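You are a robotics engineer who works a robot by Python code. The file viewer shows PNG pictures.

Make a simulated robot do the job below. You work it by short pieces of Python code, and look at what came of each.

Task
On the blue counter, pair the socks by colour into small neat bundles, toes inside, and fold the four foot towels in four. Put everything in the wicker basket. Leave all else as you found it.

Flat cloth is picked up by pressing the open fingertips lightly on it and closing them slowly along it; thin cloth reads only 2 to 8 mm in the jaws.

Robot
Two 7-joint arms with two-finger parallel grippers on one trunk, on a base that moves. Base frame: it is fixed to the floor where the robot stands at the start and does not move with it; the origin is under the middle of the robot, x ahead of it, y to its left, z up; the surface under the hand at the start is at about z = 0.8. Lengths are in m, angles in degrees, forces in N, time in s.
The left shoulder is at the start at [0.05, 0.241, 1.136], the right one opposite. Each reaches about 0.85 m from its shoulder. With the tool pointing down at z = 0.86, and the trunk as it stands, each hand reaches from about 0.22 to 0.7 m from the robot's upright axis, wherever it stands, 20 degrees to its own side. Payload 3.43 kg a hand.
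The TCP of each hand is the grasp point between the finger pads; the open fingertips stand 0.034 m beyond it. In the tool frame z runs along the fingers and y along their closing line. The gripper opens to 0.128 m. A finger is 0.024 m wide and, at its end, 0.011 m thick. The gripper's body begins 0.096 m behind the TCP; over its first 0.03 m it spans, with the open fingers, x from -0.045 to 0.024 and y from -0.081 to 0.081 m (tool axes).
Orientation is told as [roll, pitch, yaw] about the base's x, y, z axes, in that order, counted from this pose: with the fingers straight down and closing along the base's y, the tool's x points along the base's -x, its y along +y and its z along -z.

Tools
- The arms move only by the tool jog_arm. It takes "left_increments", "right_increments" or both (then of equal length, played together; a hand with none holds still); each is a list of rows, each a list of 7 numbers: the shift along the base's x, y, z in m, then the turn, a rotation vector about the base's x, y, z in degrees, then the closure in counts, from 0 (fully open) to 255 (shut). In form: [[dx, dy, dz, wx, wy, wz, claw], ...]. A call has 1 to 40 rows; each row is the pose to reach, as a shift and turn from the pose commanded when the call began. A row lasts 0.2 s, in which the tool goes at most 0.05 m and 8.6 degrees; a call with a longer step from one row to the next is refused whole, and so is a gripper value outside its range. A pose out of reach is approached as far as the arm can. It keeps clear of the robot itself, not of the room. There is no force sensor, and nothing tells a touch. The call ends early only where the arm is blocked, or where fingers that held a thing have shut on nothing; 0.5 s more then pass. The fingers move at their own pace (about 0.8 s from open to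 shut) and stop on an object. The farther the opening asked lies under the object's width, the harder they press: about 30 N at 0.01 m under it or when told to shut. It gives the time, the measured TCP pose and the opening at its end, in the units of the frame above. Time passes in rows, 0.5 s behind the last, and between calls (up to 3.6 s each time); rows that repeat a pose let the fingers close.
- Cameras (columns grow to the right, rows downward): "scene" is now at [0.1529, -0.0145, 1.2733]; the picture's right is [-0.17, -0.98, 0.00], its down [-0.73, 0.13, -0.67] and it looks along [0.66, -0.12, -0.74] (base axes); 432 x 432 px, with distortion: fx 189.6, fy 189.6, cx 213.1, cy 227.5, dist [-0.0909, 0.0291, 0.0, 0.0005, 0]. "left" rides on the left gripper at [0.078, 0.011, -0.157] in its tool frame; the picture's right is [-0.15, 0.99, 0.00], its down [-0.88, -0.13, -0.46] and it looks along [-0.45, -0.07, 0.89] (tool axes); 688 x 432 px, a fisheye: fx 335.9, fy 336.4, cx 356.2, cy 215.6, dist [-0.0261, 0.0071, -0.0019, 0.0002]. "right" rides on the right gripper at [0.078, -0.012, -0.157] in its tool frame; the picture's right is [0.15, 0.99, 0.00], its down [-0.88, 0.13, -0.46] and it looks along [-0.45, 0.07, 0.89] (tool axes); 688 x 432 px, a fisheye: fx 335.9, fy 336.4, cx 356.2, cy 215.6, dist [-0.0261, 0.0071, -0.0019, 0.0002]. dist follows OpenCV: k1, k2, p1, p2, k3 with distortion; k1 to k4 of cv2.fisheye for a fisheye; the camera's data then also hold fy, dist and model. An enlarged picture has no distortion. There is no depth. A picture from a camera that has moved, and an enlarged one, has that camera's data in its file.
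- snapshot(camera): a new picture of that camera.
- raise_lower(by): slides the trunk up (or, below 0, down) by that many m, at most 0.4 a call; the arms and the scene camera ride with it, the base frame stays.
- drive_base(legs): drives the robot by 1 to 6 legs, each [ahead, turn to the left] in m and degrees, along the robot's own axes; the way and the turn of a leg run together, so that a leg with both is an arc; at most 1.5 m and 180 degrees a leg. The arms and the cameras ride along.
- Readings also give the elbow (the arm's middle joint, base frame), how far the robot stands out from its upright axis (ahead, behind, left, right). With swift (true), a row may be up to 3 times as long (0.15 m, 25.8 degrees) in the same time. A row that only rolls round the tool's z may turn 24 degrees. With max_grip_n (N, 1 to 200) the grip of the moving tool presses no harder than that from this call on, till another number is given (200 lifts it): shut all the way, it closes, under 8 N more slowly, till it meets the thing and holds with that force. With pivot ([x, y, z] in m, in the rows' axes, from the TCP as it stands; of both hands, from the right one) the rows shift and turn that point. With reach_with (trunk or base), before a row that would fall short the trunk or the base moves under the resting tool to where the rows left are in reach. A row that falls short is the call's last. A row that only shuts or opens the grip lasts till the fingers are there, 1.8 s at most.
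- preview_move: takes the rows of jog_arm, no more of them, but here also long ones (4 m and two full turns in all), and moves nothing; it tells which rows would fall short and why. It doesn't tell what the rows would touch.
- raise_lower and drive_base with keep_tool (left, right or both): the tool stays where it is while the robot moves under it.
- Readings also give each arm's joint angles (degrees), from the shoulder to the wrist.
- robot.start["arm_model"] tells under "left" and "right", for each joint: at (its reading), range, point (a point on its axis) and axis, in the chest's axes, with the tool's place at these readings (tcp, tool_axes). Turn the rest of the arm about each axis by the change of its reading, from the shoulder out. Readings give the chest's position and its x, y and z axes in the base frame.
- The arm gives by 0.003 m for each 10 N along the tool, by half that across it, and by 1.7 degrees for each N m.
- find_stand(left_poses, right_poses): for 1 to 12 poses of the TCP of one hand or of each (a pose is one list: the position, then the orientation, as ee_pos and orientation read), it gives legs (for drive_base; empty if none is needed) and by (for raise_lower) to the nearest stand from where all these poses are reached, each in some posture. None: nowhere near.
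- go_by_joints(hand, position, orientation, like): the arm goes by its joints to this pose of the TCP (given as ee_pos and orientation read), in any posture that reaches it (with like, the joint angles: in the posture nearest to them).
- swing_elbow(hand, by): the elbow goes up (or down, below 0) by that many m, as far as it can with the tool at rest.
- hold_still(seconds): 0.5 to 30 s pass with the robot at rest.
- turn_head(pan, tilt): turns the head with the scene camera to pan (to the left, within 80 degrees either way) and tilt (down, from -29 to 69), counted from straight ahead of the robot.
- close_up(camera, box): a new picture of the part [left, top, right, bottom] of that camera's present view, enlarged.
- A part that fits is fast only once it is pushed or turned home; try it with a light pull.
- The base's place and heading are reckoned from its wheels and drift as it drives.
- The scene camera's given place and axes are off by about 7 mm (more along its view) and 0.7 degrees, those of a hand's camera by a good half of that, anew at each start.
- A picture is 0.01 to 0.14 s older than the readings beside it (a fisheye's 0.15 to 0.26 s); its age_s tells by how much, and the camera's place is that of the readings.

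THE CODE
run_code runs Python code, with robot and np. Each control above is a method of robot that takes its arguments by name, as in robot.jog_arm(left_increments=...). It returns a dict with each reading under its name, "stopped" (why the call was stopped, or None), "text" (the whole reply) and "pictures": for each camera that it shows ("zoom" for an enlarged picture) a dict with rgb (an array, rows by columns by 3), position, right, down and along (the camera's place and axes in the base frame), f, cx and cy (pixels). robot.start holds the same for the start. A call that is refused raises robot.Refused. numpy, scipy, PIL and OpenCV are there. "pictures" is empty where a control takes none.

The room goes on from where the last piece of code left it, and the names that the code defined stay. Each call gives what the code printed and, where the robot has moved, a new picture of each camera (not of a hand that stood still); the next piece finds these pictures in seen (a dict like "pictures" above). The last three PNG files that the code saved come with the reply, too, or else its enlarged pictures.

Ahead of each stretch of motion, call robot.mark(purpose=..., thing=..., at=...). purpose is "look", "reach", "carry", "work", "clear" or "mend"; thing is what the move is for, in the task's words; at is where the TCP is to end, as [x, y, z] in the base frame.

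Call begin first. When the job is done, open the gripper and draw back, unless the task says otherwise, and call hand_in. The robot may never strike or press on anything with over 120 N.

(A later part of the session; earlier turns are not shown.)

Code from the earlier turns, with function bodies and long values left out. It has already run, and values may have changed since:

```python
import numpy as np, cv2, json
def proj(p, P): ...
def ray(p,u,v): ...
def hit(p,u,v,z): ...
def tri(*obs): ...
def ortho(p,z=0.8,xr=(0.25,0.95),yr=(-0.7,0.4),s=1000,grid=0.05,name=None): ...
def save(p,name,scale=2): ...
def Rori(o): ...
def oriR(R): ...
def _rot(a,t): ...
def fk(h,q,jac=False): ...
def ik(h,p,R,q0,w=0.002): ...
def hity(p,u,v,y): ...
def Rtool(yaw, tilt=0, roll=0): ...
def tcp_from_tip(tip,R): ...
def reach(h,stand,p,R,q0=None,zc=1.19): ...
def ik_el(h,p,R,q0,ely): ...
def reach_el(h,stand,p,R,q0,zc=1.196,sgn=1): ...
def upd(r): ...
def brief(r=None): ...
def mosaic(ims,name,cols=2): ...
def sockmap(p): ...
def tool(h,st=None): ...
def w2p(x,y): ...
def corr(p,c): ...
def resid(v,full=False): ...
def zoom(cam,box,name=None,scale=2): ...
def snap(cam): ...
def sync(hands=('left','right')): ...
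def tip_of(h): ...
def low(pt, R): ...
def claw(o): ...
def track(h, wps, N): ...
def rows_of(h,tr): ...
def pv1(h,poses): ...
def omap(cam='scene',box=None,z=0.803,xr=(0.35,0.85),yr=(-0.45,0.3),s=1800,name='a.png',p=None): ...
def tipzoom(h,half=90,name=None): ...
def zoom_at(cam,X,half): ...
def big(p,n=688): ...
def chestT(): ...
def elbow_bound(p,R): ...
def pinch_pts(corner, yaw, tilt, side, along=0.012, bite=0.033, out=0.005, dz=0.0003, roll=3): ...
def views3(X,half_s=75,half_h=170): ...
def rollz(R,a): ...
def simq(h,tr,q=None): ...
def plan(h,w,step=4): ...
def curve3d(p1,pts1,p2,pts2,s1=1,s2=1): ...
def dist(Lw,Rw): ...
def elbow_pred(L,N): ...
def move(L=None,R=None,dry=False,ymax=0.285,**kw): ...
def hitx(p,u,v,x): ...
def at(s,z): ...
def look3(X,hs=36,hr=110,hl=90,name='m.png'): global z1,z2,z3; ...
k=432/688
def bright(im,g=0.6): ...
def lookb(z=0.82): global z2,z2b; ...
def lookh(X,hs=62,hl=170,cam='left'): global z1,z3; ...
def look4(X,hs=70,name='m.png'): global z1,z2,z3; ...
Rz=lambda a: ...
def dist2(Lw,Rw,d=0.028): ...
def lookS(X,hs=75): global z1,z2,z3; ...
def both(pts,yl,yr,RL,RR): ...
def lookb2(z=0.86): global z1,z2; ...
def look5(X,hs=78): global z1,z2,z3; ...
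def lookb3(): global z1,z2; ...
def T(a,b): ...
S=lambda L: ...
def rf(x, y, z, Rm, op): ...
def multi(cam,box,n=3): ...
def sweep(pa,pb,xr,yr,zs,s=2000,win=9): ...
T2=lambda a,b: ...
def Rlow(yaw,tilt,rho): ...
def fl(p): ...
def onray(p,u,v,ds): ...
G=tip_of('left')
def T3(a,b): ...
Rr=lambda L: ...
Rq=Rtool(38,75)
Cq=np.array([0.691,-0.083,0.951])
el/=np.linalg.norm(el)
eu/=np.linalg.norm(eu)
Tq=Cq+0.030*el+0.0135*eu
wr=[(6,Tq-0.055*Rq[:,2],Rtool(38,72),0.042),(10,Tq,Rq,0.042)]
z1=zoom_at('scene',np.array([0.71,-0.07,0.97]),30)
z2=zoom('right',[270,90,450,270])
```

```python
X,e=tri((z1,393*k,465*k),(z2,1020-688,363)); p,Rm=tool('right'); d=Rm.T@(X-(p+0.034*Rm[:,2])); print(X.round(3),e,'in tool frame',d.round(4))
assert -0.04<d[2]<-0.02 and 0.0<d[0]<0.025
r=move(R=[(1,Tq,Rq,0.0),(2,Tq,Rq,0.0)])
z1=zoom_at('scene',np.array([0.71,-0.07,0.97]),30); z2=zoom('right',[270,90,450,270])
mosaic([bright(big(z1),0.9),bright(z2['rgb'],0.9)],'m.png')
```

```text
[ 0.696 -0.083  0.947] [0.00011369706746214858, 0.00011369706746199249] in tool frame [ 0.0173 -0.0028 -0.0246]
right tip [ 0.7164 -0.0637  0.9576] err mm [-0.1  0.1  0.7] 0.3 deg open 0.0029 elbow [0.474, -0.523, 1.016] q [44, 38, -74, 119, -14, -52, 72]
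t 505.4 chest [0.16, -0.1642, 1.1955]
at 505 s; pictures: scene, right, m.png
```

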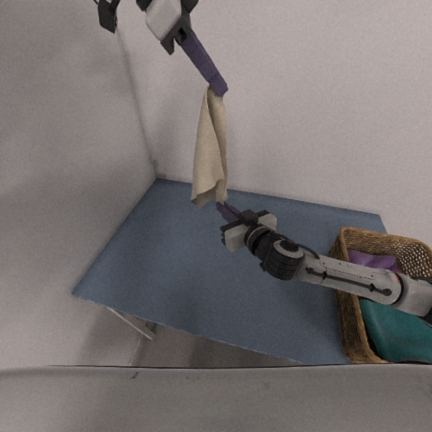

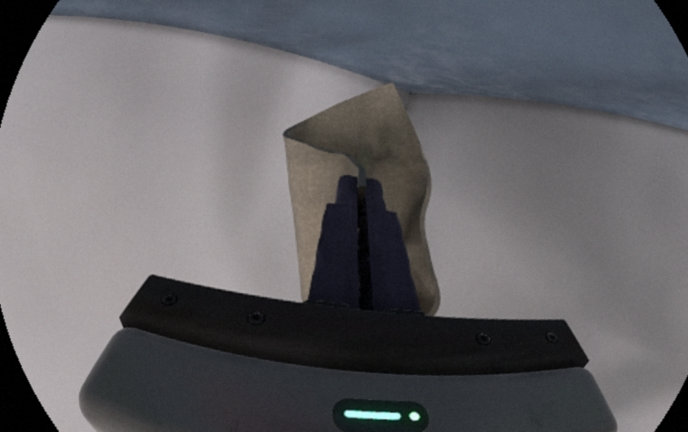

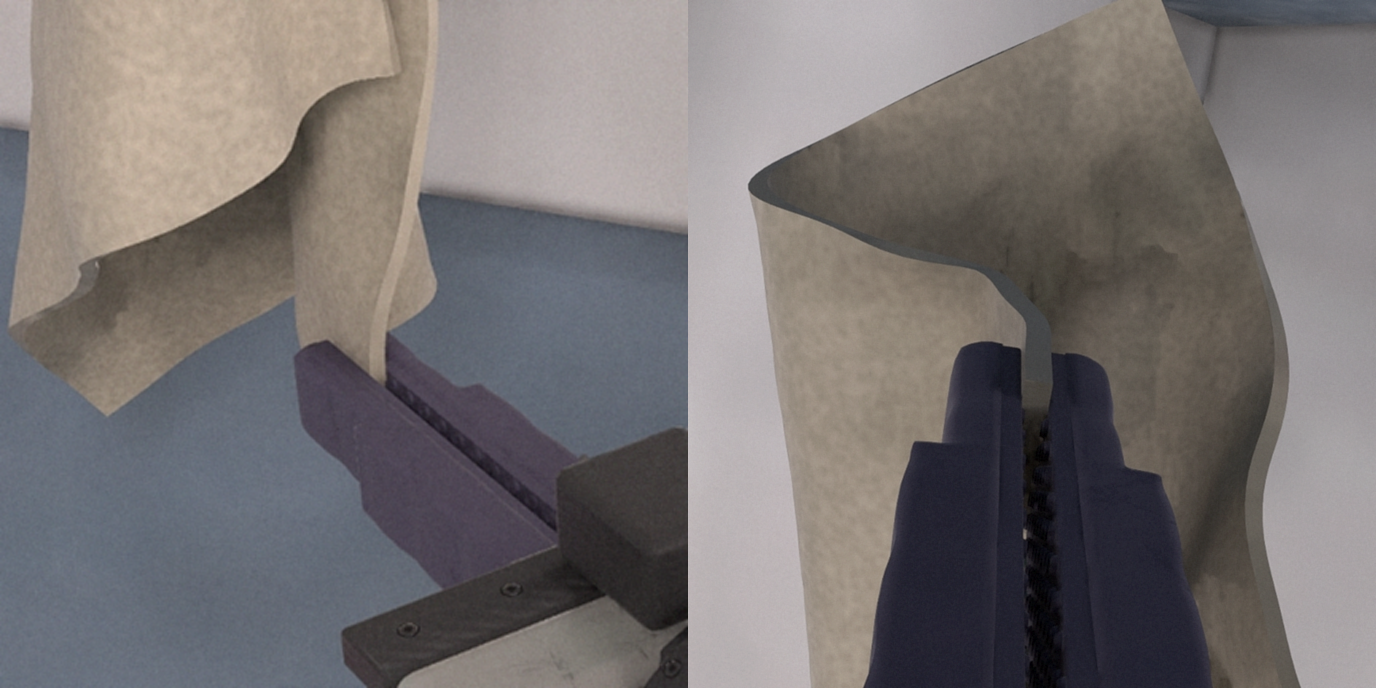

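```python
G=tip_of('left'); za=zoom_at('scene',G+np.array([0,0,-0.03]),30); zb=zoom('left',[270,70,430,230]); zc=zoom_at('scene',np.array([0.73,-0.06,1.1]),75)
mosaic([bright(big(za),0.8),bright(zb['rgb'],0.8),bright(big(zc),0.8)],'m.png')
p,Rm=tool('left'); print(Rm.round(2))
for a in[(0,0,0),(0.012,0,0),(-0.012,0,0),(0.012,0,-0.03)]: print(a,(proj(za,G+Rm@np.array(a))/k).round(0),proj(zb,G+Rm@np.array(a)).round(0)+[688,0])
```

```text
[[-0.1   0.92  0.39]
 [ 0.8   0.3  -0.52]
 [-0.6   0.26 -0.76]]
(0, 0, 0) [350. 181.] [1068.  504.]
(0.012, 0, 0) [300. 224.] [1057.  431.]
(-0.012, 0, 0) [401. 137.] [1079.  573.]
(0.012, 0, -0.03) [210.  90.] [1055.  505.]
at 505 s; pictures: m.png
```

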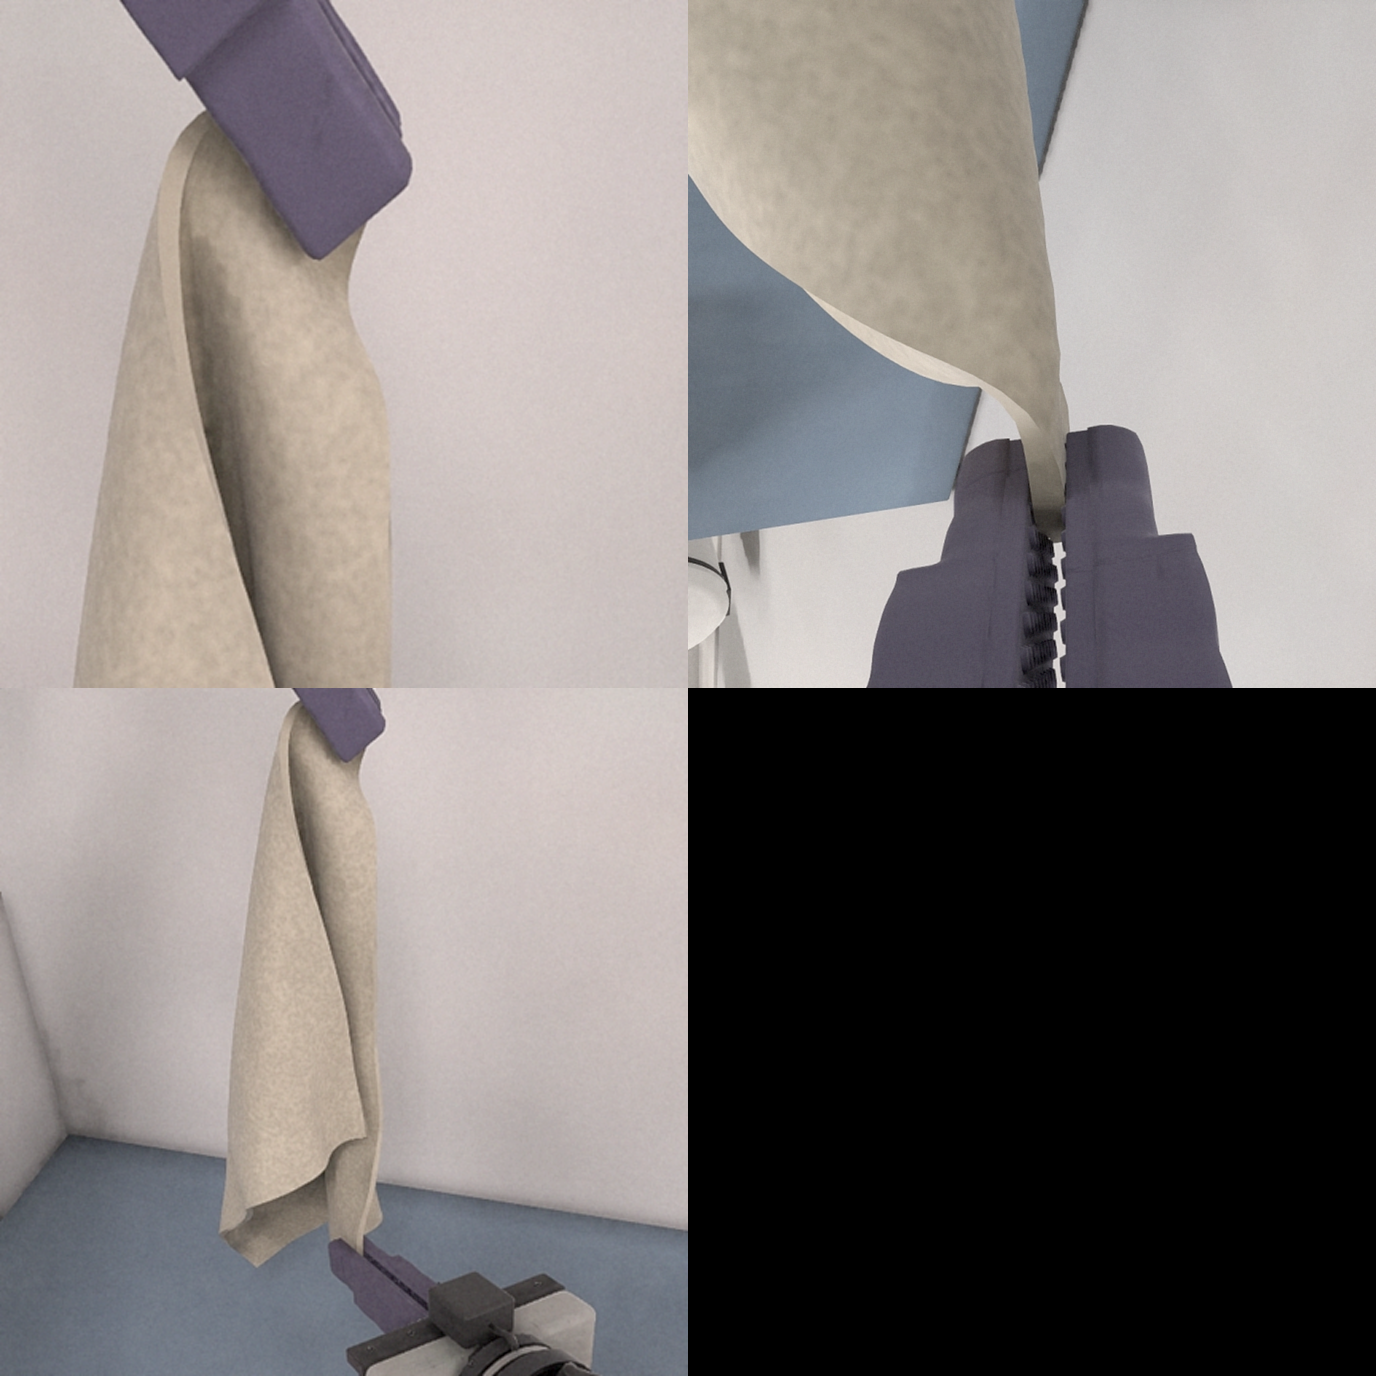

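```python
def edge_d(Lw,Rw):
    N=max(Lw[-1][0],Rw[-1][0]); a=track('left',Lw,N); b=track('right',Rw,N)
    return np.array([np.linalg.norm((x[0]+0.034*x[1][:,2])-(y[0]+0.0094*y[1][:,2]-0.012*y[1][:,0])) for x,y in zip(a,b)]).round(3)
wl=[(6,np.array([0.735,-0.035,1.205]),Rtool(-85,40,12),None),(13,np.array([0.675,-0.025,1.165]),Rtool(-103,42,8),None),(20,np.array([0.618,-0.028,1.125]),Rtool(-120,42,5),None)]
wr=[(6,np.array([0.715,-0.16,0.975]),Rtool(35,50,-8),None),(13,np.array([0.675,-0.26,1.035]),Rtool(58,24,-18),None),(20,np.array([0.622,-0.300,1.10]),Rtool(86,3,-20),None)]
print(edge_d(wl,wr)); plan('left',wl,3); plan('right',wr,2); move(wl,wr,dry=True)
print('whole fold, left')
wl2=wl+[(23,np.array([0.645,-0.03,1.03]),Rtool(-120,40,10),None),(27,np.array([0.75,-0.03,0.945]),Rtool(-112,30,32),None),(33,np.array([0.69,-0.03,0.89]),Rtool(-145,18,20),None),(39,np.array([0.625,-0.03,0.817]),Rtool(-170,15,12),None)]
plan('left',wl2,3)
```

```text
[0.269 0.263 0.255 0.25  0.246 0.244 0.243 0.243 0.245 0.247 0.249 0.251
 0.252 0.253 0.253 0.254 0.256 0.259 0.261 0.261]
  left 3 [109, 16, -77, 51, 116, -82, -54] [0.424 0.208 1.298]
  left 6 [106, 20, -75, 54, 119, -85, -60] [0.421 0.227 1.28 ]
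  left 9 [103, 21, -74, 54, 122, -90, -67] [0.421 0.233 1.267]
  left 12 [100, 22, -73, 55, 125, -94, -73] [0.421 0.238 1.255]
  left 15 [98, 23, -72, 57, 127, -98, -77] [0.421 0.243 1.242]
  left 18 [96, 24, -72, 61, 128, -100, -80] [0.42  0.248 1.23 ]
  left 20 [95, 22, -73, 58, 128, -104, -84] [0.426 0.237 1.229]
  step 0.012 2.7 every row is in reach
  right 2 [52, 39, -75, 122, 2, -60, 64] [ 0.493 -0.525  1.042]
  right 4 [58, 43, -74, 126, 17, -67, 58] [ 0.5   -0.543  1.074]
  right 6 [64, 47, -72, 127, 31, -74, 52] [ 0.505 -0.555  1.102]
  right 8 [70, 51, -70, 128, 45, -75, 41] [ 0.499 -0.575  1.13 ]
  right 10 [75, 55, -69, 128, 58, -80, 30] [ 0.492 -0.59   1.154]
  right 12 [81, 57, -67, 127, 68, -86, 20] [ 0.49  -0.596  1.173]
  right 14 [85, 57, -66, 126, 76, -93, 12] [ 0.492 -0.595  1.188]
  right 16 [90, 56, -64, 126, 83, -99, 6] [ 0.492 -0.595  1.204]
  right 18 [94, 55, -63, 125, 88, -105, 0] [ 0.495 -0.59   1.218]
  right 20 [96, 53, -64, 124, 91, -110, -6] [ 0.503 -0.579  1.227]
  step 0.021 4.6 every row is in reach
left elbow y bound 0.251, predicted+margin 0.251 at row 17, hand ext 0.187
left rows 20 max step 0.012 m 2.7 deg
right rows 20 max step 0.021 m 4.6 deg
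preview: every row is in reach
whole fold, left
  left 3 [109, 16, -77, 51, 116, -82, -54] [0.424 0.208 1.298]
  left 6 [106, 20, -75, 54, 119, -85, -60] [0.421 0.227 1.28 ]
  left 9 [103, 21, -74, 54, 122, -90, -67] [0.421 0.233 1.267]
  left 12 [100, 22, -73, 55, 125, -94, -73] [0.421 0.238 1.255]
  left 15 [98, 23, -72, 57, 127, -98, -77] [0.421 0.242 1.245]
  left 18 [97, 23, -72, 60, 128, -101, -80] [0.421 0.245 1.236]
  left 21 [93, 23, -73, 61, 126, -101, -86] [0.423 0.245 1.217]
  left 24 [84, 25, -75, 64, 118, -86, -96] [0.418 0.252 1.171]
  left 27 [77, 26, -76, 66, 107, -62, -102] [0.408 0.258 1.134]
  left 30 [78, 20, -78, 58, 107, -73, -115] [0.427 0.23  1.14 ]
  left 33 [80, 17, -82, 58, 105, -80, -122] [0.435 0.215 1.143]
  left 36 [77, 17, -86, 63, 102, -81, -129] [0.433 0.214 1.129]
  left 39 [76, 14, -90, 63, 99, -83, -137] [0.438 0.2   1.122]
  step 0.039 6.6 every row is in reach
at 505 s; pictures: scene
```

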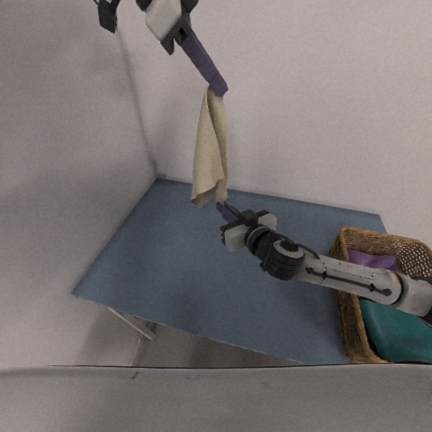

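```python
robot.mark(purpose='work',thing='beige foot towel',at=[0.61,-0.30,1.13])
r=move(wl,wr)
```

```text
left tip [ 0.6174 -0.0281  1.1254] err mm [-0.7 -0.2  0.4] 0.2 deg open 0.004 elbow [0.427, 0.237, 1.228] q [95, 22, -72, 59, 127, -104, -84]
right tip [ 0.6221 -0.299   1.1005] err mm [0.  0.8 0.5] 0.4 deg open 0.0029 elbow [0.492, -0.588, 1.247] q [104, 55, -72, 124, 93, -105, -6]
t 509.8 chest [0.1601, -0.164, 1.1947]
at 510 s; pictures: scene, right, left
```

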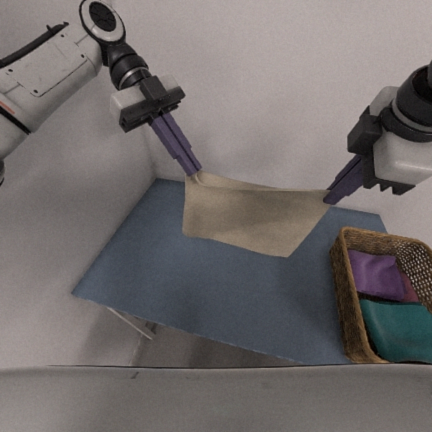

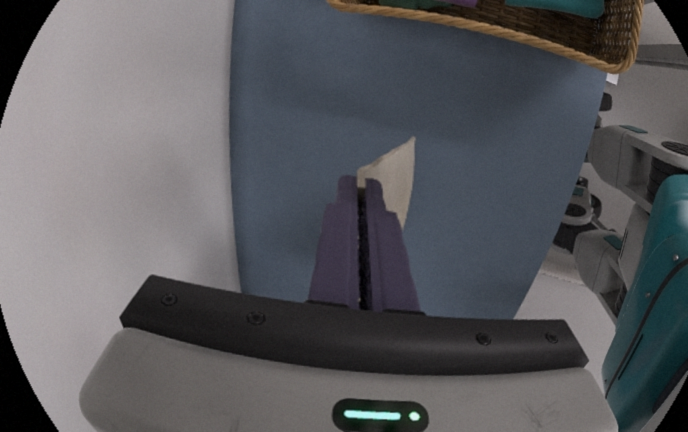

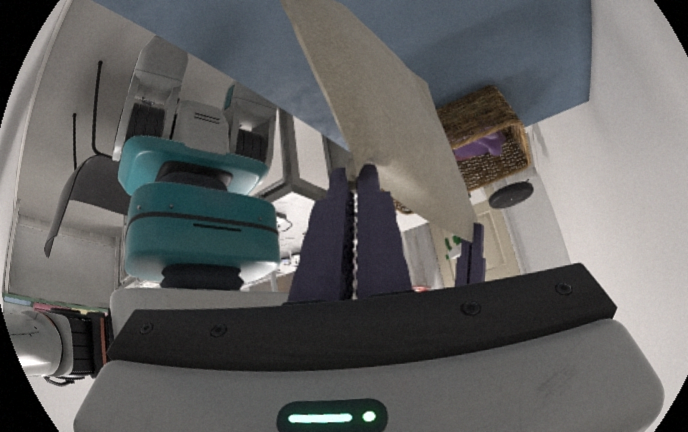

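```python
z1=zoom_at('scene',np.array([0.62,-0.16,1.02]),100); z3=zoom('left',[150,0,560,300]); z2=zoom('right',[150,0,560,300])
mosaic([bright(big(z1),0.9),bright(z3['rgb'],0.9),bright(z2['rgb'],0.9)],'m.png')
```

```text
at 512 s; pictures: m.png
```

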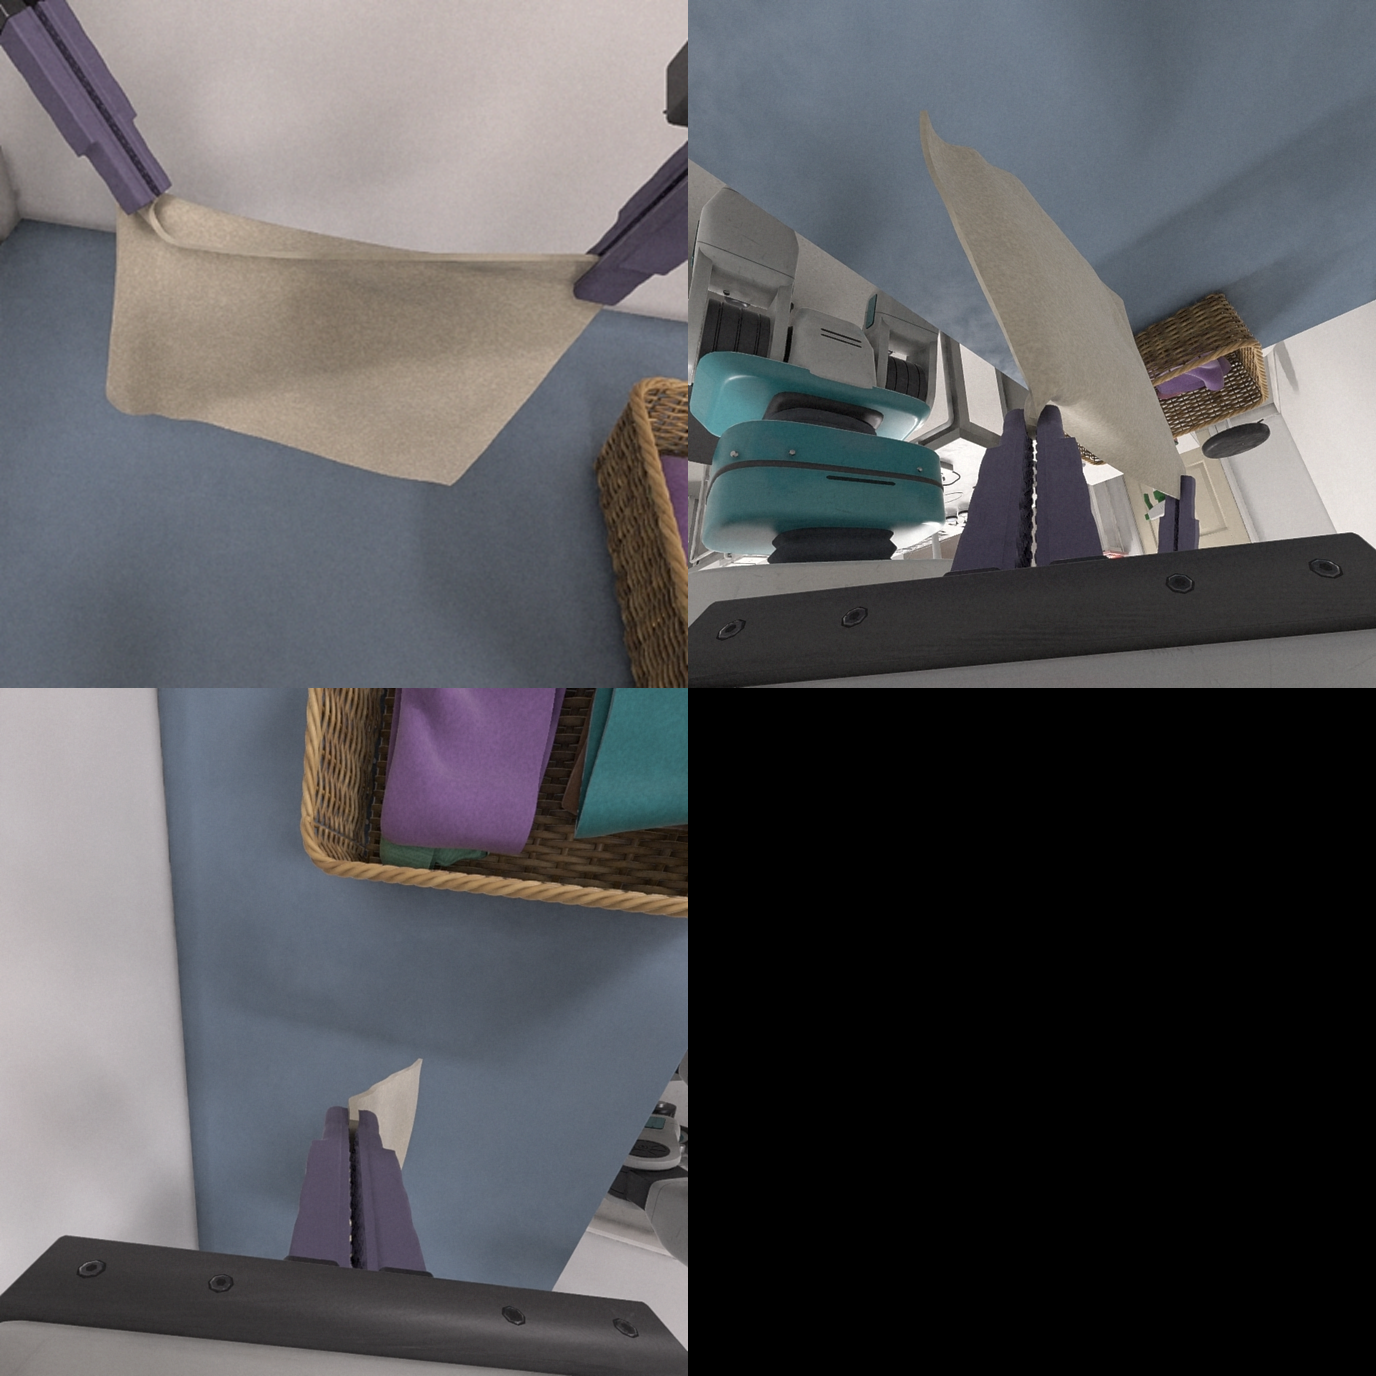

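```python
print('lower right',tri((z1,453*k,484*k),(z3,1122-688,300),(z2,421,1060-688)))
for uv in[(130,413),(108,398),(155,415)]: print('lower left',uv,tri((z1,uv[0]*k,uv[1]*k),(z3,922-688,113)))
print(z1['rgb'].shape,z3['rgb'].shape)
za=zoom_at('scene',np.array([0.62,-0.01,0.9]),22); zb=zoom('left',[215,0,375,110]); mosaic([bright(big(za),0.9),bright(zb['rgb'],0.9)],'m.png')
```

```text
lower right (array([ 0.62306031, -0.28216278,  0.86872217]), [0.004076378401139458, 0.0025212296164793435, 0.0034153592488125896])
lower left (130, 413) (array([0.61124425, 0.01106926, 0.90515328]), [0.0076595797337963905, 0.007659579733796334])
lower left (108, 398) (array([0.61418186, 0.02355241, 0.92353605]), [0.0010405263501016963, 0.0010405263501017988])
lower left (155, 415) (array([ 0.61299724, -0.0010251 ,  0.89765884]), [0.017813452739280543, 0.01781345273928057])
(432, 432, 3) (688, 688, 3)
at 512 s; pictures: m.png
```

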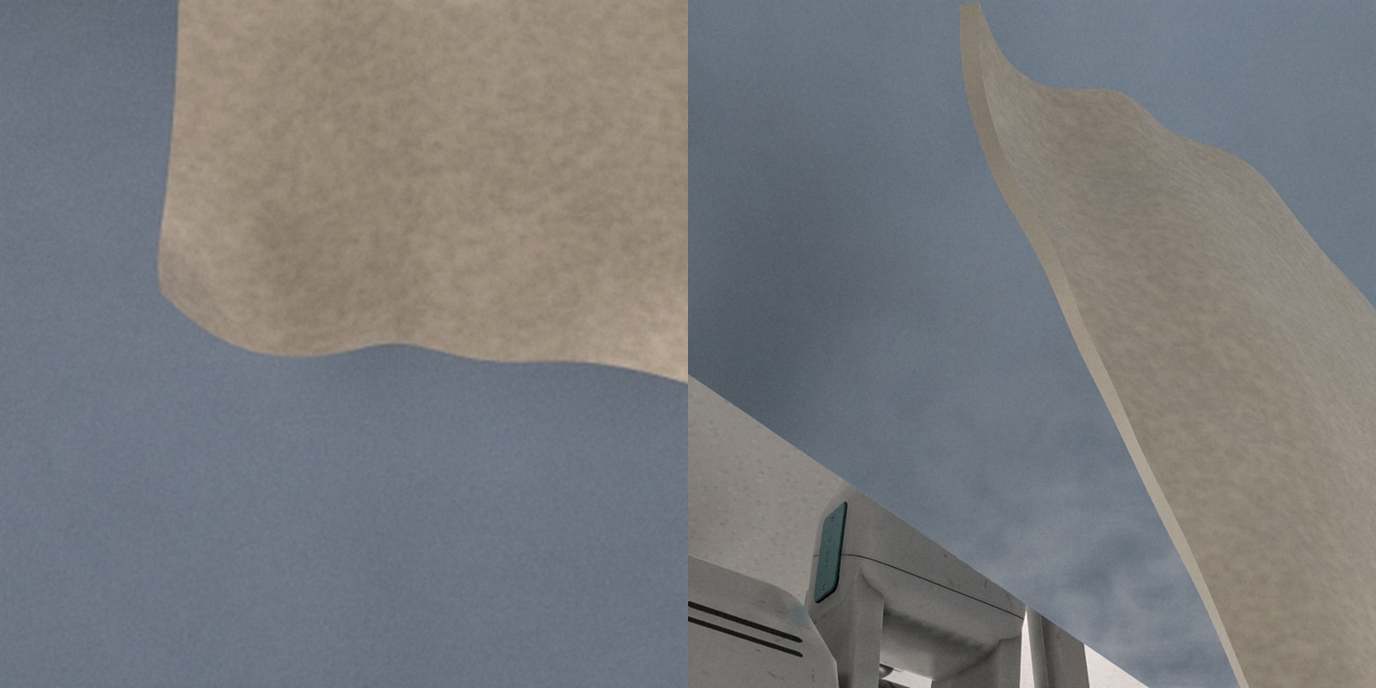

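```python
def Lt(P1,Rm): return np.asarray(P1,float)-0.012*Rm[:,0]+0.029*Rm[:,2]
def p1_d(Lw,Rw):
    N=max(Lw[-1][0],Rw[-1][0]); a=track('left',Lw,N); b=track('right',Rw,N)
    return np.array([np.linalg.norm((x[0]+0.005*x[1][:,2]+0.012*x[1][:,0])-(y[0]+0.0094*y[1][:,2]-0.012*y[1][:,0])) for x,y in zip(a,b)]).round(3)
p,Rm=tool('left'); print('P1 now',(p+0.005*Rm[:,2]+0.012*Rm[:,0]).round(3))
RL=[Rtool(-122,42,3),Rtool(-122,42,6),Rtool(-119,39,17),Rtool(-116,36,26)]
wl=[(5,Lt((0.592,-0.008,1.047),RL[0]),RL[0],None),(8,Lt((0.620,-0.008,0.998),RL[1]),RL[1],None),(12,Lt((0.678,-0.008,0.948),RL[2]),RL[2],None),(16,Lt((0.722,-0.008,0.912),RL[3]),RL[3],None)]
wr=[(5,np.array([0.594,-0.302,1.058]),Rtool(87,3,-18),None),(8,np.array([0.622,-0.302,1.008]),Rtool(87,3,-12),None),(12,np.array([0.682,-0.302,0.958]),Rtool(87,3,-8),None),(16,np.array([0.728,-0.302,0.922]),Rtool(87,3,-8),None)]
print(p1_d(wl,wr)); plan('left',wl,4); plan('right',wr,4); move(wl,wr,dry=True)
```

```text
P1 now [ 0.63  -0.003  1.139]
[0.286 0.285 0.285 0.285 0.285 0.285 0.285 0.285 0.285 0.285 0.285 0.285
 0.285 0.285 0.285 0.285]
  left 4 [87, 28, -74, 74, 126, -97, -83] [0.409 0.268 1.186]
  left 8 [81, 26, -76, 68, 121, -92, -92] [0.413 0.258 1.155]
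  left 12 [76, 24, -75, 62, 116, -82, -104] [0.415 0.247 1.13 ]
  left 16 [72, 23, -74, 57, 112, -71, -111] [0.414 0.239 1.109]
  step 0.026 3.0 every row is in reach
  right 4 [101, 57, -73, 130, 93, -103, -3] [ 0.486 -0.597  1.236]
  right 8 [93, 57, -78, 123, 88, -97, -10] [ 0.489 -0.597  1.209]
  right 12 [88, 53, -82, 107, 84, -91, -21] [ 0.505 -0.579  1.19 ]
  right 16 [85, 49, -84, 96, 81, -86, -28] [ 0.518 -0.56   1.176]
  step 0.022 2.0 every row is in reach
left elbow y bound 0.274, predicted+margin 0.274 at row 6, hand ext 0.180
left rows 16 max step 0.026 m 3.0 deg
right rows 16 max step 0.022 m 2.0 deg
preview: every row is in reach
at 512 s; pictures: scene
```

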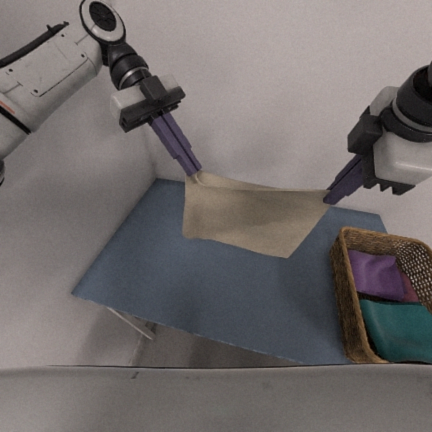

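```python
RL=[Rtool(-127,42,0),Rtool(-126,42,5),Rtool(-122,39,17),Rtool(-118,36,26)]
wl=[(6,Lt((0.592,-0.008,1.042),RL[0]),RL[0],None)]
wr=[(6,np.array([0.594,-0.302,1.053]),Rtool(87,3,-18),None)]
print(p1_d(wl,wr)); plan('left',wl,2)
r=move(wl,wr)
z1=zoom_at('scene',np.array([0.6,-0.16,0.95]),90); z3=zoom('left',[150,0,560,300]); z2=zoom('right',[150,0,560,300])
mosaic([bright(big(z1),0.9),bright(z3['rgb'],0.9),bright(z2['rgb'],0.9)],'m.png')
```

```text
[0.286 0.285 0.285 0.285 0.285 0.285]
  left 2 [93, 22, -73, 61, 127, -104, -85] [0.427 0.239 1.215]
  left 4 [88, 25, -75, 68, 126, -101, -86] [0.42  0.251 1.19 ]
  left 6 [86, 24, -76, 69, 125, -101, -87] [0.42  0.25  1.179]
  step 0.025 1.4 every row is in reach
left tip [ 0.5746 -0.0319  1.0287] err mm [-0.4 -1.1  0.3] 0.4 deg open 0.004 elbow [0.42, 0.251, 1.183] q [87, 25, -78, 69, 126, -100, -87]
right tip [ 0.5942 -0.302   1.0536] err mm [ 0.2 -0.2  0.6] 0.3 deg open 0.0029 elbow [0.484, -0.601, 1.227] q [99, 58, -73, 132, 92, -101, -3]
t 513.5 chest [0.16, -0.1641, 1.1937]
at 514 s; pictures: scene, right, left, m.png
```

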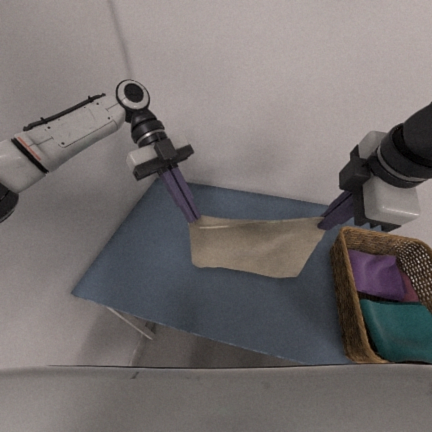

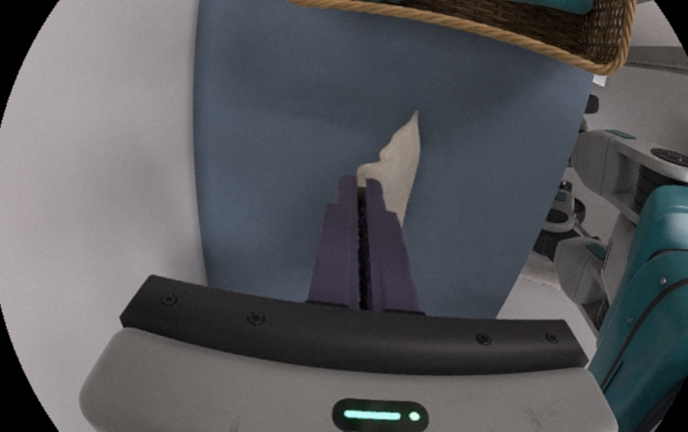

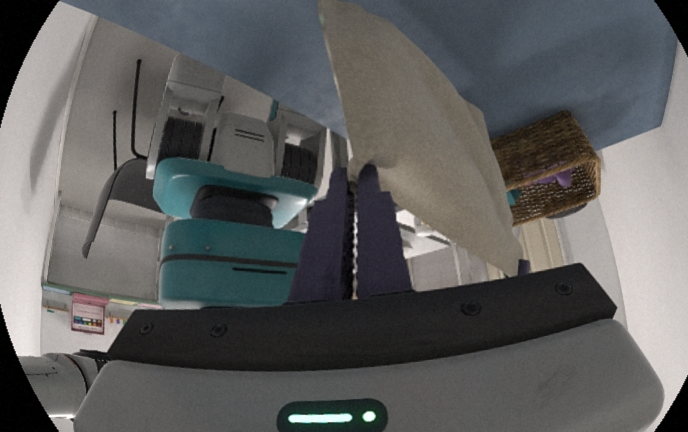

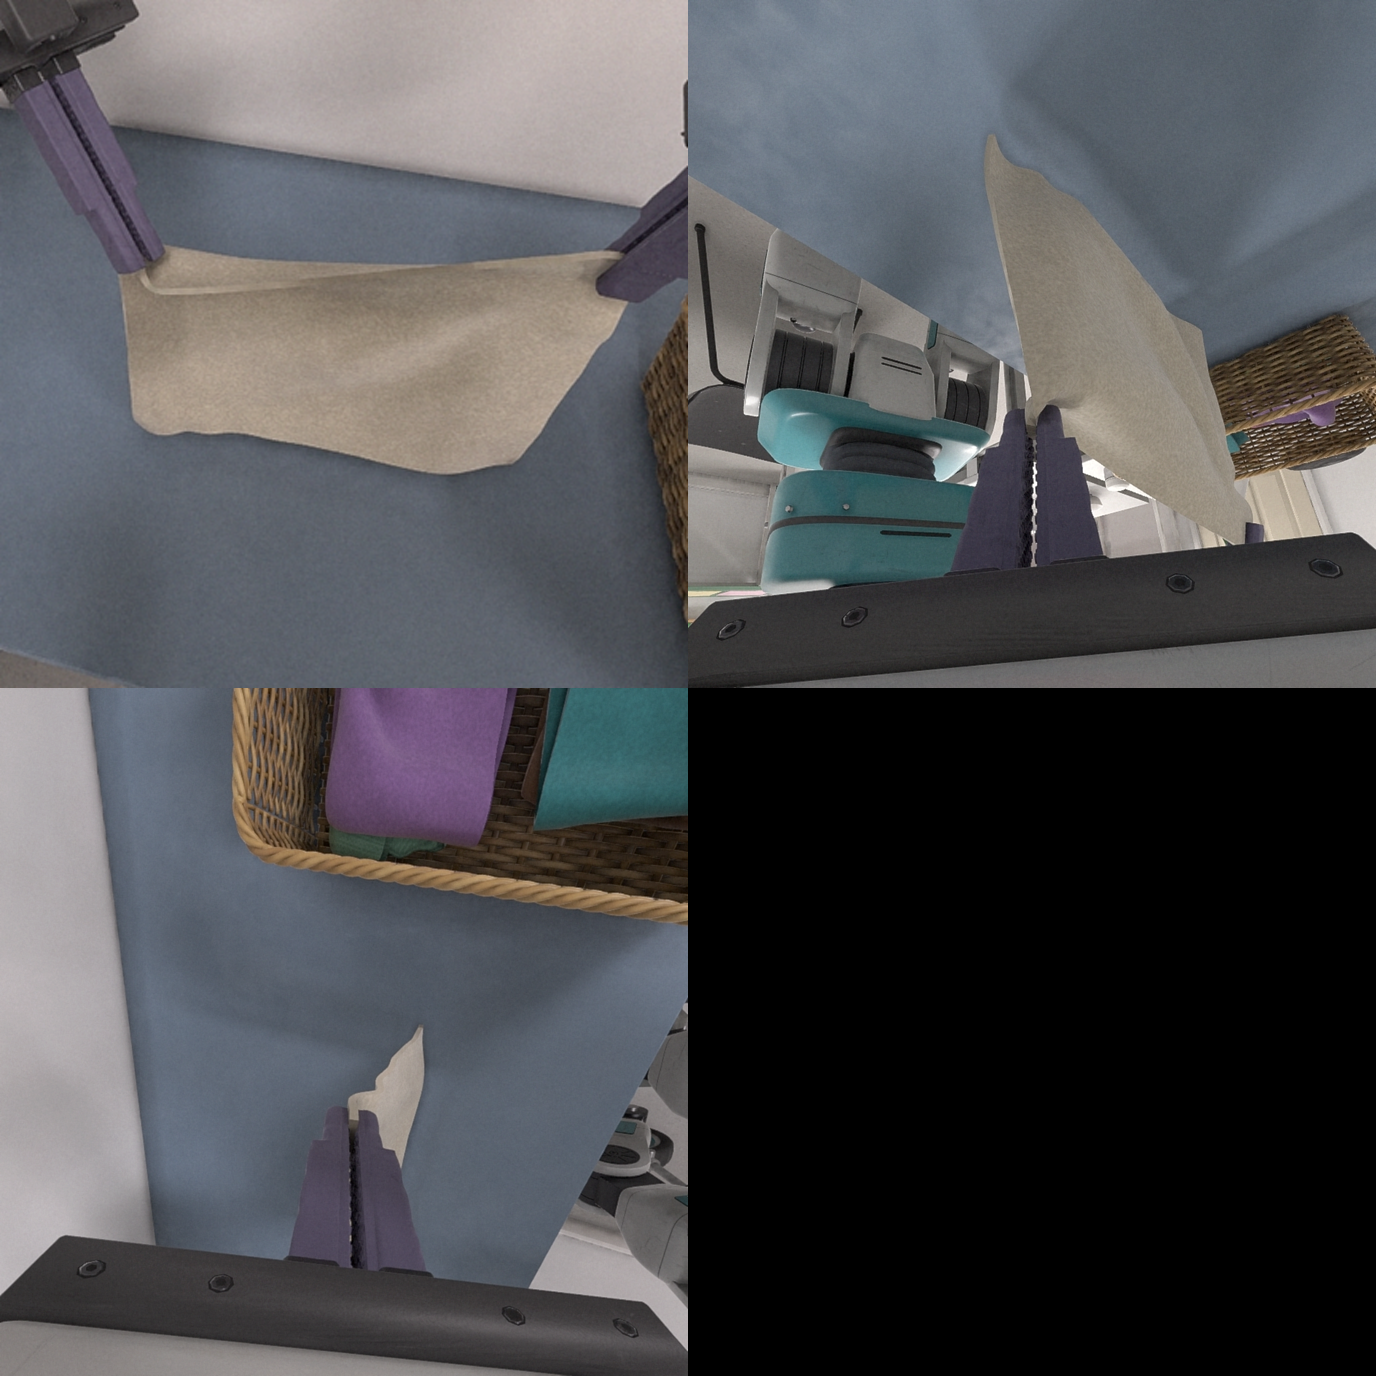

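```python
print('lower right',tri((z1,515*k,463*k),(z3,1202-688,330),(z2,421,1025-688)))
print('lower left',tri((z1,133*k,418*k),(z3,991-688,134)))
_=curve3d(z1,[(160,434),(230,433),(300,447),(380,463),(450,474)],z3,[(991-688,134),(1005-688,160),(1035-688,170),(1055-688,190),(1075-688,197),(1120-688,245),(1165-688,303),(1202-688,330)],k,1)
```

```text
lower right (array([ 0.59789134, -0.31911588,  0.82637193]), [0.0038297728060228803, 0.003788682911553621, 0.0056184450913309095])
lower left (array([ 0.58130522, -0.00798871,  0.82437867]), [0.00035322700943341126, 0.0003532270094333304])
   (160, 434) [ 0.575 -0.033  0.817] 0.0003
   (230, 433) [ 0.59  -0.09   0.812] 0.0
   (300, 447) [ 0.59  -0.151  0.81 ] 0.0002
   (380, 463) [ 0.588 -0.218  0.811] 0.0003
   (450, 474) [ 0.589 -0.274  0.812] 0.0003
at 514 s; pictures: none, as the robot has not moved
```

```python
wl=[(4,Lt((0.628,-0.008,0.998),RL[1]),RL[1],None),(8,Lt((0.684,-0.008,0.948),RL[2]),RL[2],None),(12,Lt((0.726,-0.008,0.912),RL[3]),RL[3],None)]
wr=[(4,np.array([0.629,-0.302,1.008]),Rtool(87,3,-12),None),(8,np.array([0.686,-0.302,0.958]),Rtool(87,3,-8),None),(12,np.array([0.730,-0.302,0.922]),Rtool(87,3,-8),None)]
print(p1_d(wl,wr))
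r=move(wl,wr)
z1=zoom_at('scene',np.array([0.66,-0.16,0.85]),75); z3=zoom('left',[150,0,560,300]); z2=zoom('right',[200,20,600,320])
mosaic([bright(big(z1),0.9),bright(z3['rgb'],0.9),bright(z2['rgb'],0.9),bright(cv2.resize(ortho(z1,0.804,(0.48,0.86),(-0.35,0.03),1810,0.02),(688,688)),0.9)],'m.png')
```

```text
[0.285 0.285 0.285 0.285 0.285 0.285 0.285 0.285 0.285 0.285 0.285 0.285]
left tip [ 0.7195 -0.0359  0.8978] err mm [-0.3 -0.9  0.5] 0.3 deg open 0.0036 elbow [0.42, 0.23, 1.113] q [73, 21, -75, 53, 113, -73, -114]
right tip [ 0.7301 -0.3017  0.9226] err mm [0.1 0.1 0.6] 0.3 deg open 0.0029 elbow [0.518, -0.559, 1.175] q [84, 48, -83, 95, 81, -86, -29]
t 518.0 chest [0.16, -0.1642, 1.1955]
at 518 s; pictures: scene, right, left, m.png
```

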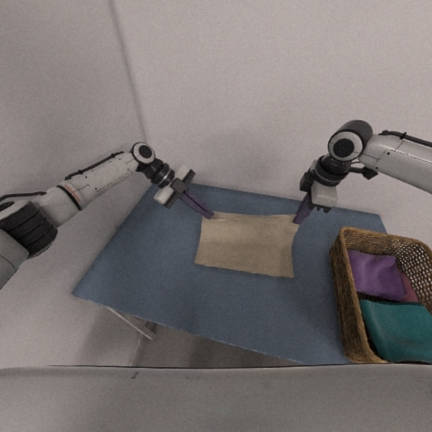

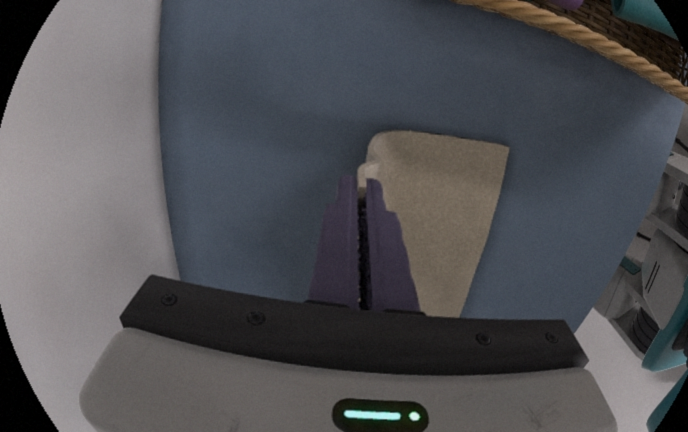

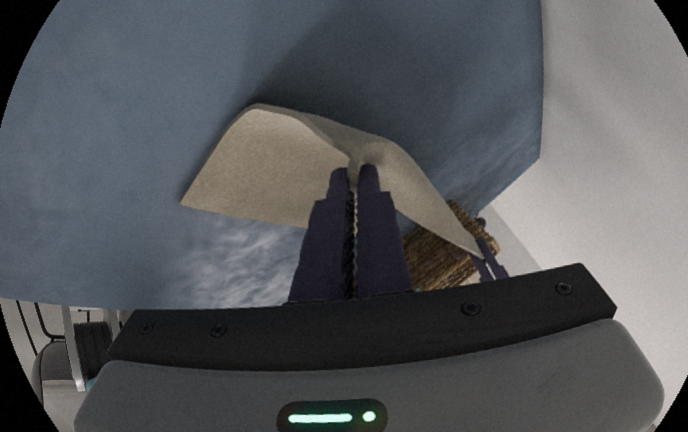

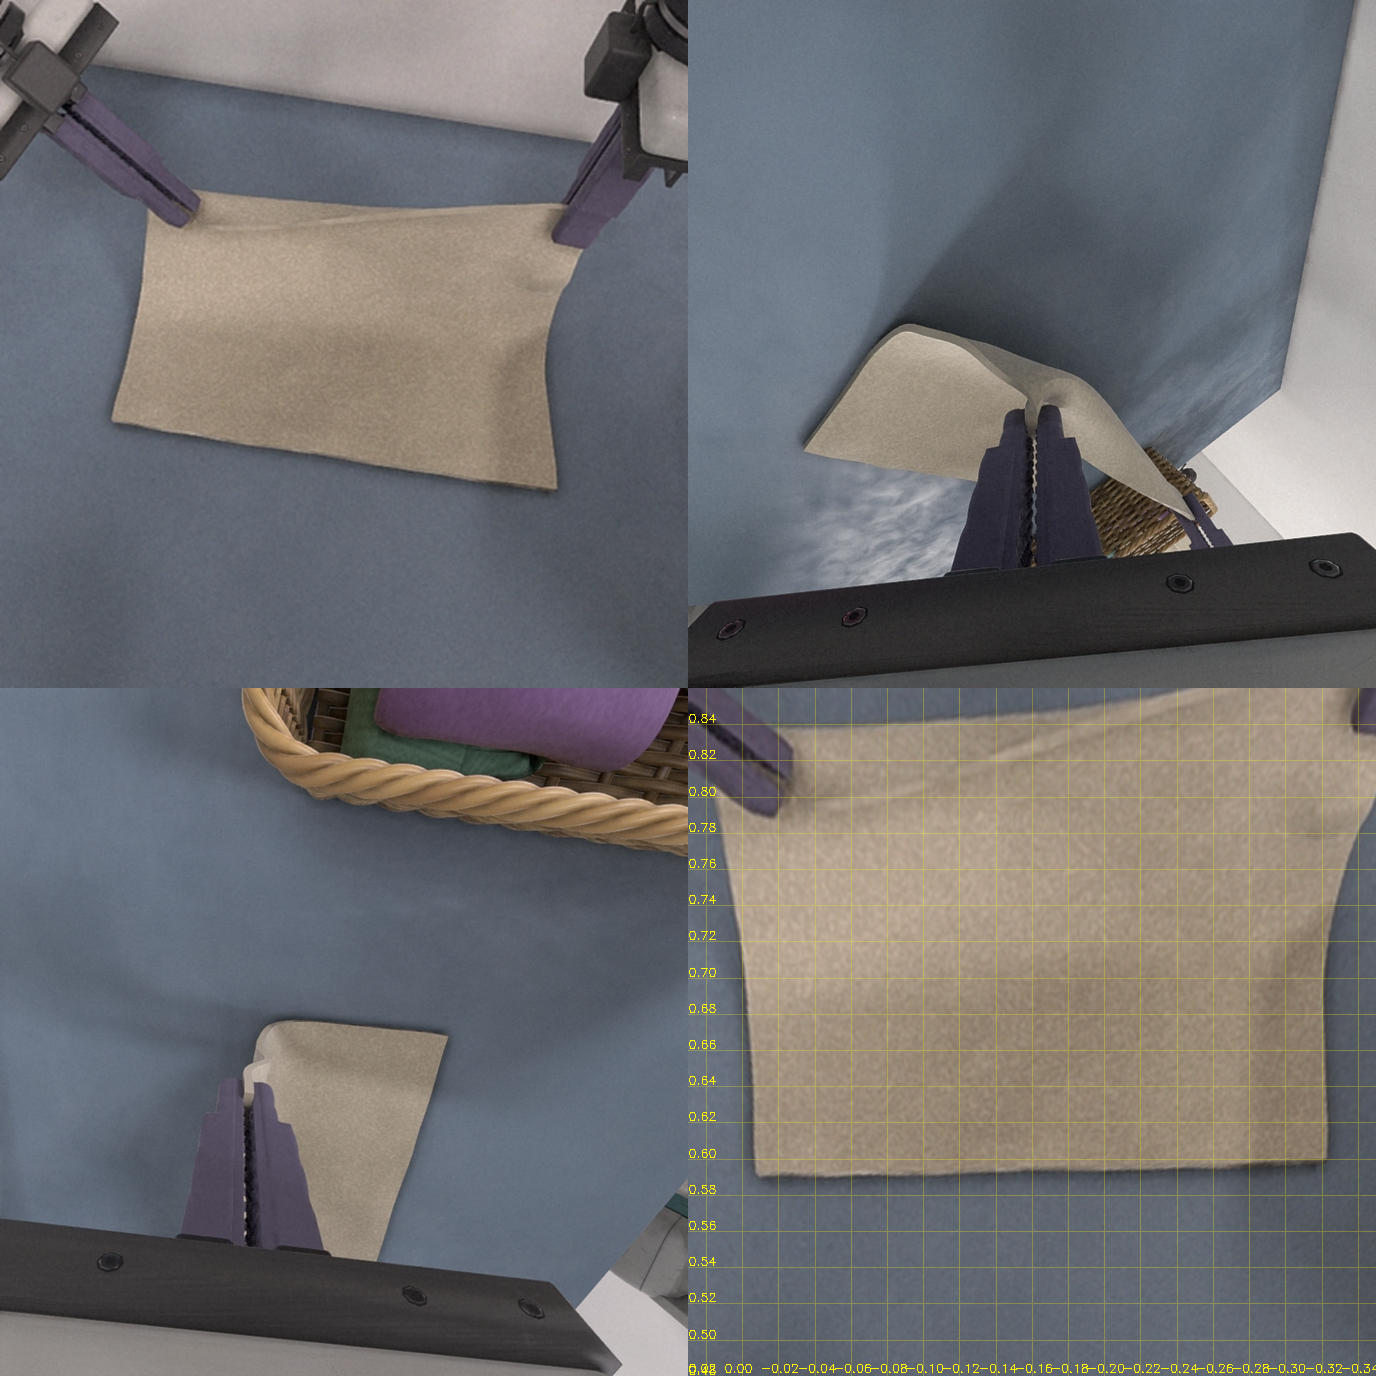

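```python
print(hit(z3,805-688,448,0.804),hit(z2,447,1037-688,0.804),hit(z1,112*k,420*k,0.804),hit(z1,557*k,488*k,0.804))
def Lq(Q,Rm): return np.asarray(Q,float)-0.012*Rm[:,0]
def q_d(Lw,Rw):
    N=max(Lw[-1][0],Rw[-1][0]); a=track('left',Lw,N); b=track('right',Rw,N)
    return np.array([np.linalg.norm((x[0]+0.034*x[1][:,2]+0.012*x[1][:,0])-(y[0]+0.0094*y[1][:,2]-0.012*y[1][:,0])) for x,y in zip(a,b)]).round(3)
RM=[Rtool(-130,29,27),Rtool(-152,26,19),Rtool(-170,30,12)]
wl=[(3,Lq((0.715,-0.030,0.880),RM[0]),RM[0],None),(8,Lq((0.660,-0.031,0.868),RM[1]),RM[1],None),(14,Lq((0.603,-0.031,0.817),RM[2]),RM[2],None)]
wr=[(3,np.array([0.729,-0.303,0.895]),Rtool(87,3,-14),None),(8,np.array([0.682,-0.304,0.874]),Rtool(87,3,-30),None),(14,np.array([0.631,-0.305,0.826]),Rtool(87,3,-45),None)]
print(p1_d(wl,wr)); print(q_d(wl,wr)); print(wl[-1][1]); plan('left',wl,3); plan('right',wr,3); move(wl,wr,dry=True)
```

```text
[ 0.59356169 -0.00537047  0.804     ] [ 0.59896983 -0.31753194  0.804     ] [ 0.59125179 -0.0085965   0.804     ] [ 0.60054148 -0.32299732  0.804     ]
[0.284 0.282 0.281 0.28  0.279 0.278 0.276 0.275 0.274 0.274 0.273 0.273
 0.271 0.27 ]
[0.268 0.266 0.265 0.265 0.264 0.264 0.264 0.263 0.263 0.264 0.264 0.264
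 0.264 0.264]
[ 0.59254896 -0.03157609  0.82286889]
  left 3 [74, 20, -77, 55, 110, -75, -121] [0.423 0.226 1.116]
  left 6 [76, 16, -79, 52, 110, -84, -129] [0.434 0.209 1.124]
  left 9 [76, 14, -82, 52, 108, -90, -135] [0.44  0.197 1.126]
  left 12 [74, 11, -86, 52, 106, -93, -140] [0.441 0.184 1.114]
  left 14 [74, 7, -88, 46, 105, -97, -146] [0.448 0.16  1.111]
  step 0.016 4.5 every row is in reach
  right 3 [81, 51, -85, 102, 72, -81, -23] [ 0.509 -0.571  1.164]
  right 6 [78, 56, -88, 117, 57, -78, -11] [ 0.491 -0.592  1.155]
  right 9 [72, 59, -92, 129, 39, -79, 2] [ 0.477 -0.604  1.14 ]
  right 12 [64, 58, -99, 135, 17, -83, 12] [ 0.469 -0.603  1.111]
  right 14 [59, 56, -103, 136, 5, -86, 17] [ 0.466 -0.598  1.095]
  step 0.017 3.2 every row is in reach
left elbow y bound 0.230, predicted+margin 0.230 at row 1, hand ext 0.174
left rows 14 max step 0.016 m 4.5 deg
right rows 14 max step 0.017 m 3.2 deg
preview: every row is in reach
at 518 s; pictures: scene
```

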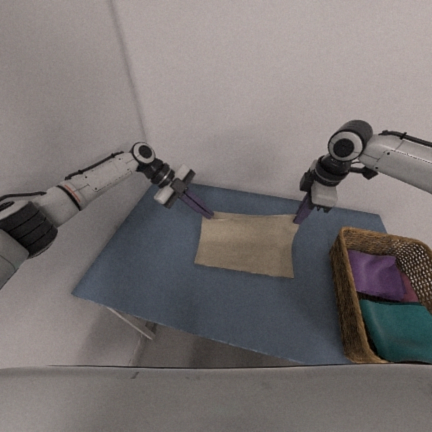

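```python
wl=[(3,Lq((0.715,-0.029,0.880),RM[0]),RM[0],None),(8,Lq((0.661,-0.028,0.868),RM[1]),RM[1],None),(14,Lq((0.605,-0.027,0.817),RM[2]),RM[2],None)]
wr=[(3,np.array([0.729,-0.302,0.895]),Rtool(87,3,-14),None),(8,np.array([0.682,-0.301,0.874]),Rtool(87,3,-30),None),(14,np.array([0.631,-0.301,0.826]),Rtool(87,3,-45),None)]
print(q_d(wl,wr))
r=move(wl,wr)
def lookF():
    global z1,z2,z3
    z1=zoom_at('scene',np.array([0.65,-0.16,0.82]),70); z3=zoom('left',[230,40,530,300]); z2=zoom('right',[220,40,520,300])
    mosaic([bright(big(z1),0.9),bright(z3['rgb'],0.9),bright(z2['rgb'],0.9),bright(cv2.resize(ortho(z1,0.808,(0.48,0.86),(-0.35,0.03),1810,0.02),(688,688)),0.9)],'m.png')
lookF()
```

```text
[0.268 0.266 0.265 0.264 0.264 0.264 0.263 0.263 0.263 0.264 0.264 0.264
 0.264 0.264]
left tip [ 0.5942 -0.0283  0.823 ] err mm [-0.4 -0.7  0.1] 0.3 deg open 0.0036 elbow [0.448, 0.16, 1.111] q [74, 7, -87, 45, 105, -97, -147]
right tip [ 0.6303 -0.3008  0.8273] err mm [-0.6  0.1  1.4] 0.3 deg open 0.0029 elbow [0.469, -0.595, 1.095] q [60, 55, -103, 136, 5, -86, 17]
t 521.3 chest [0.1599, -0.164, 1.1963]
at 521 s; pictures: scene, right, left, m.png
```

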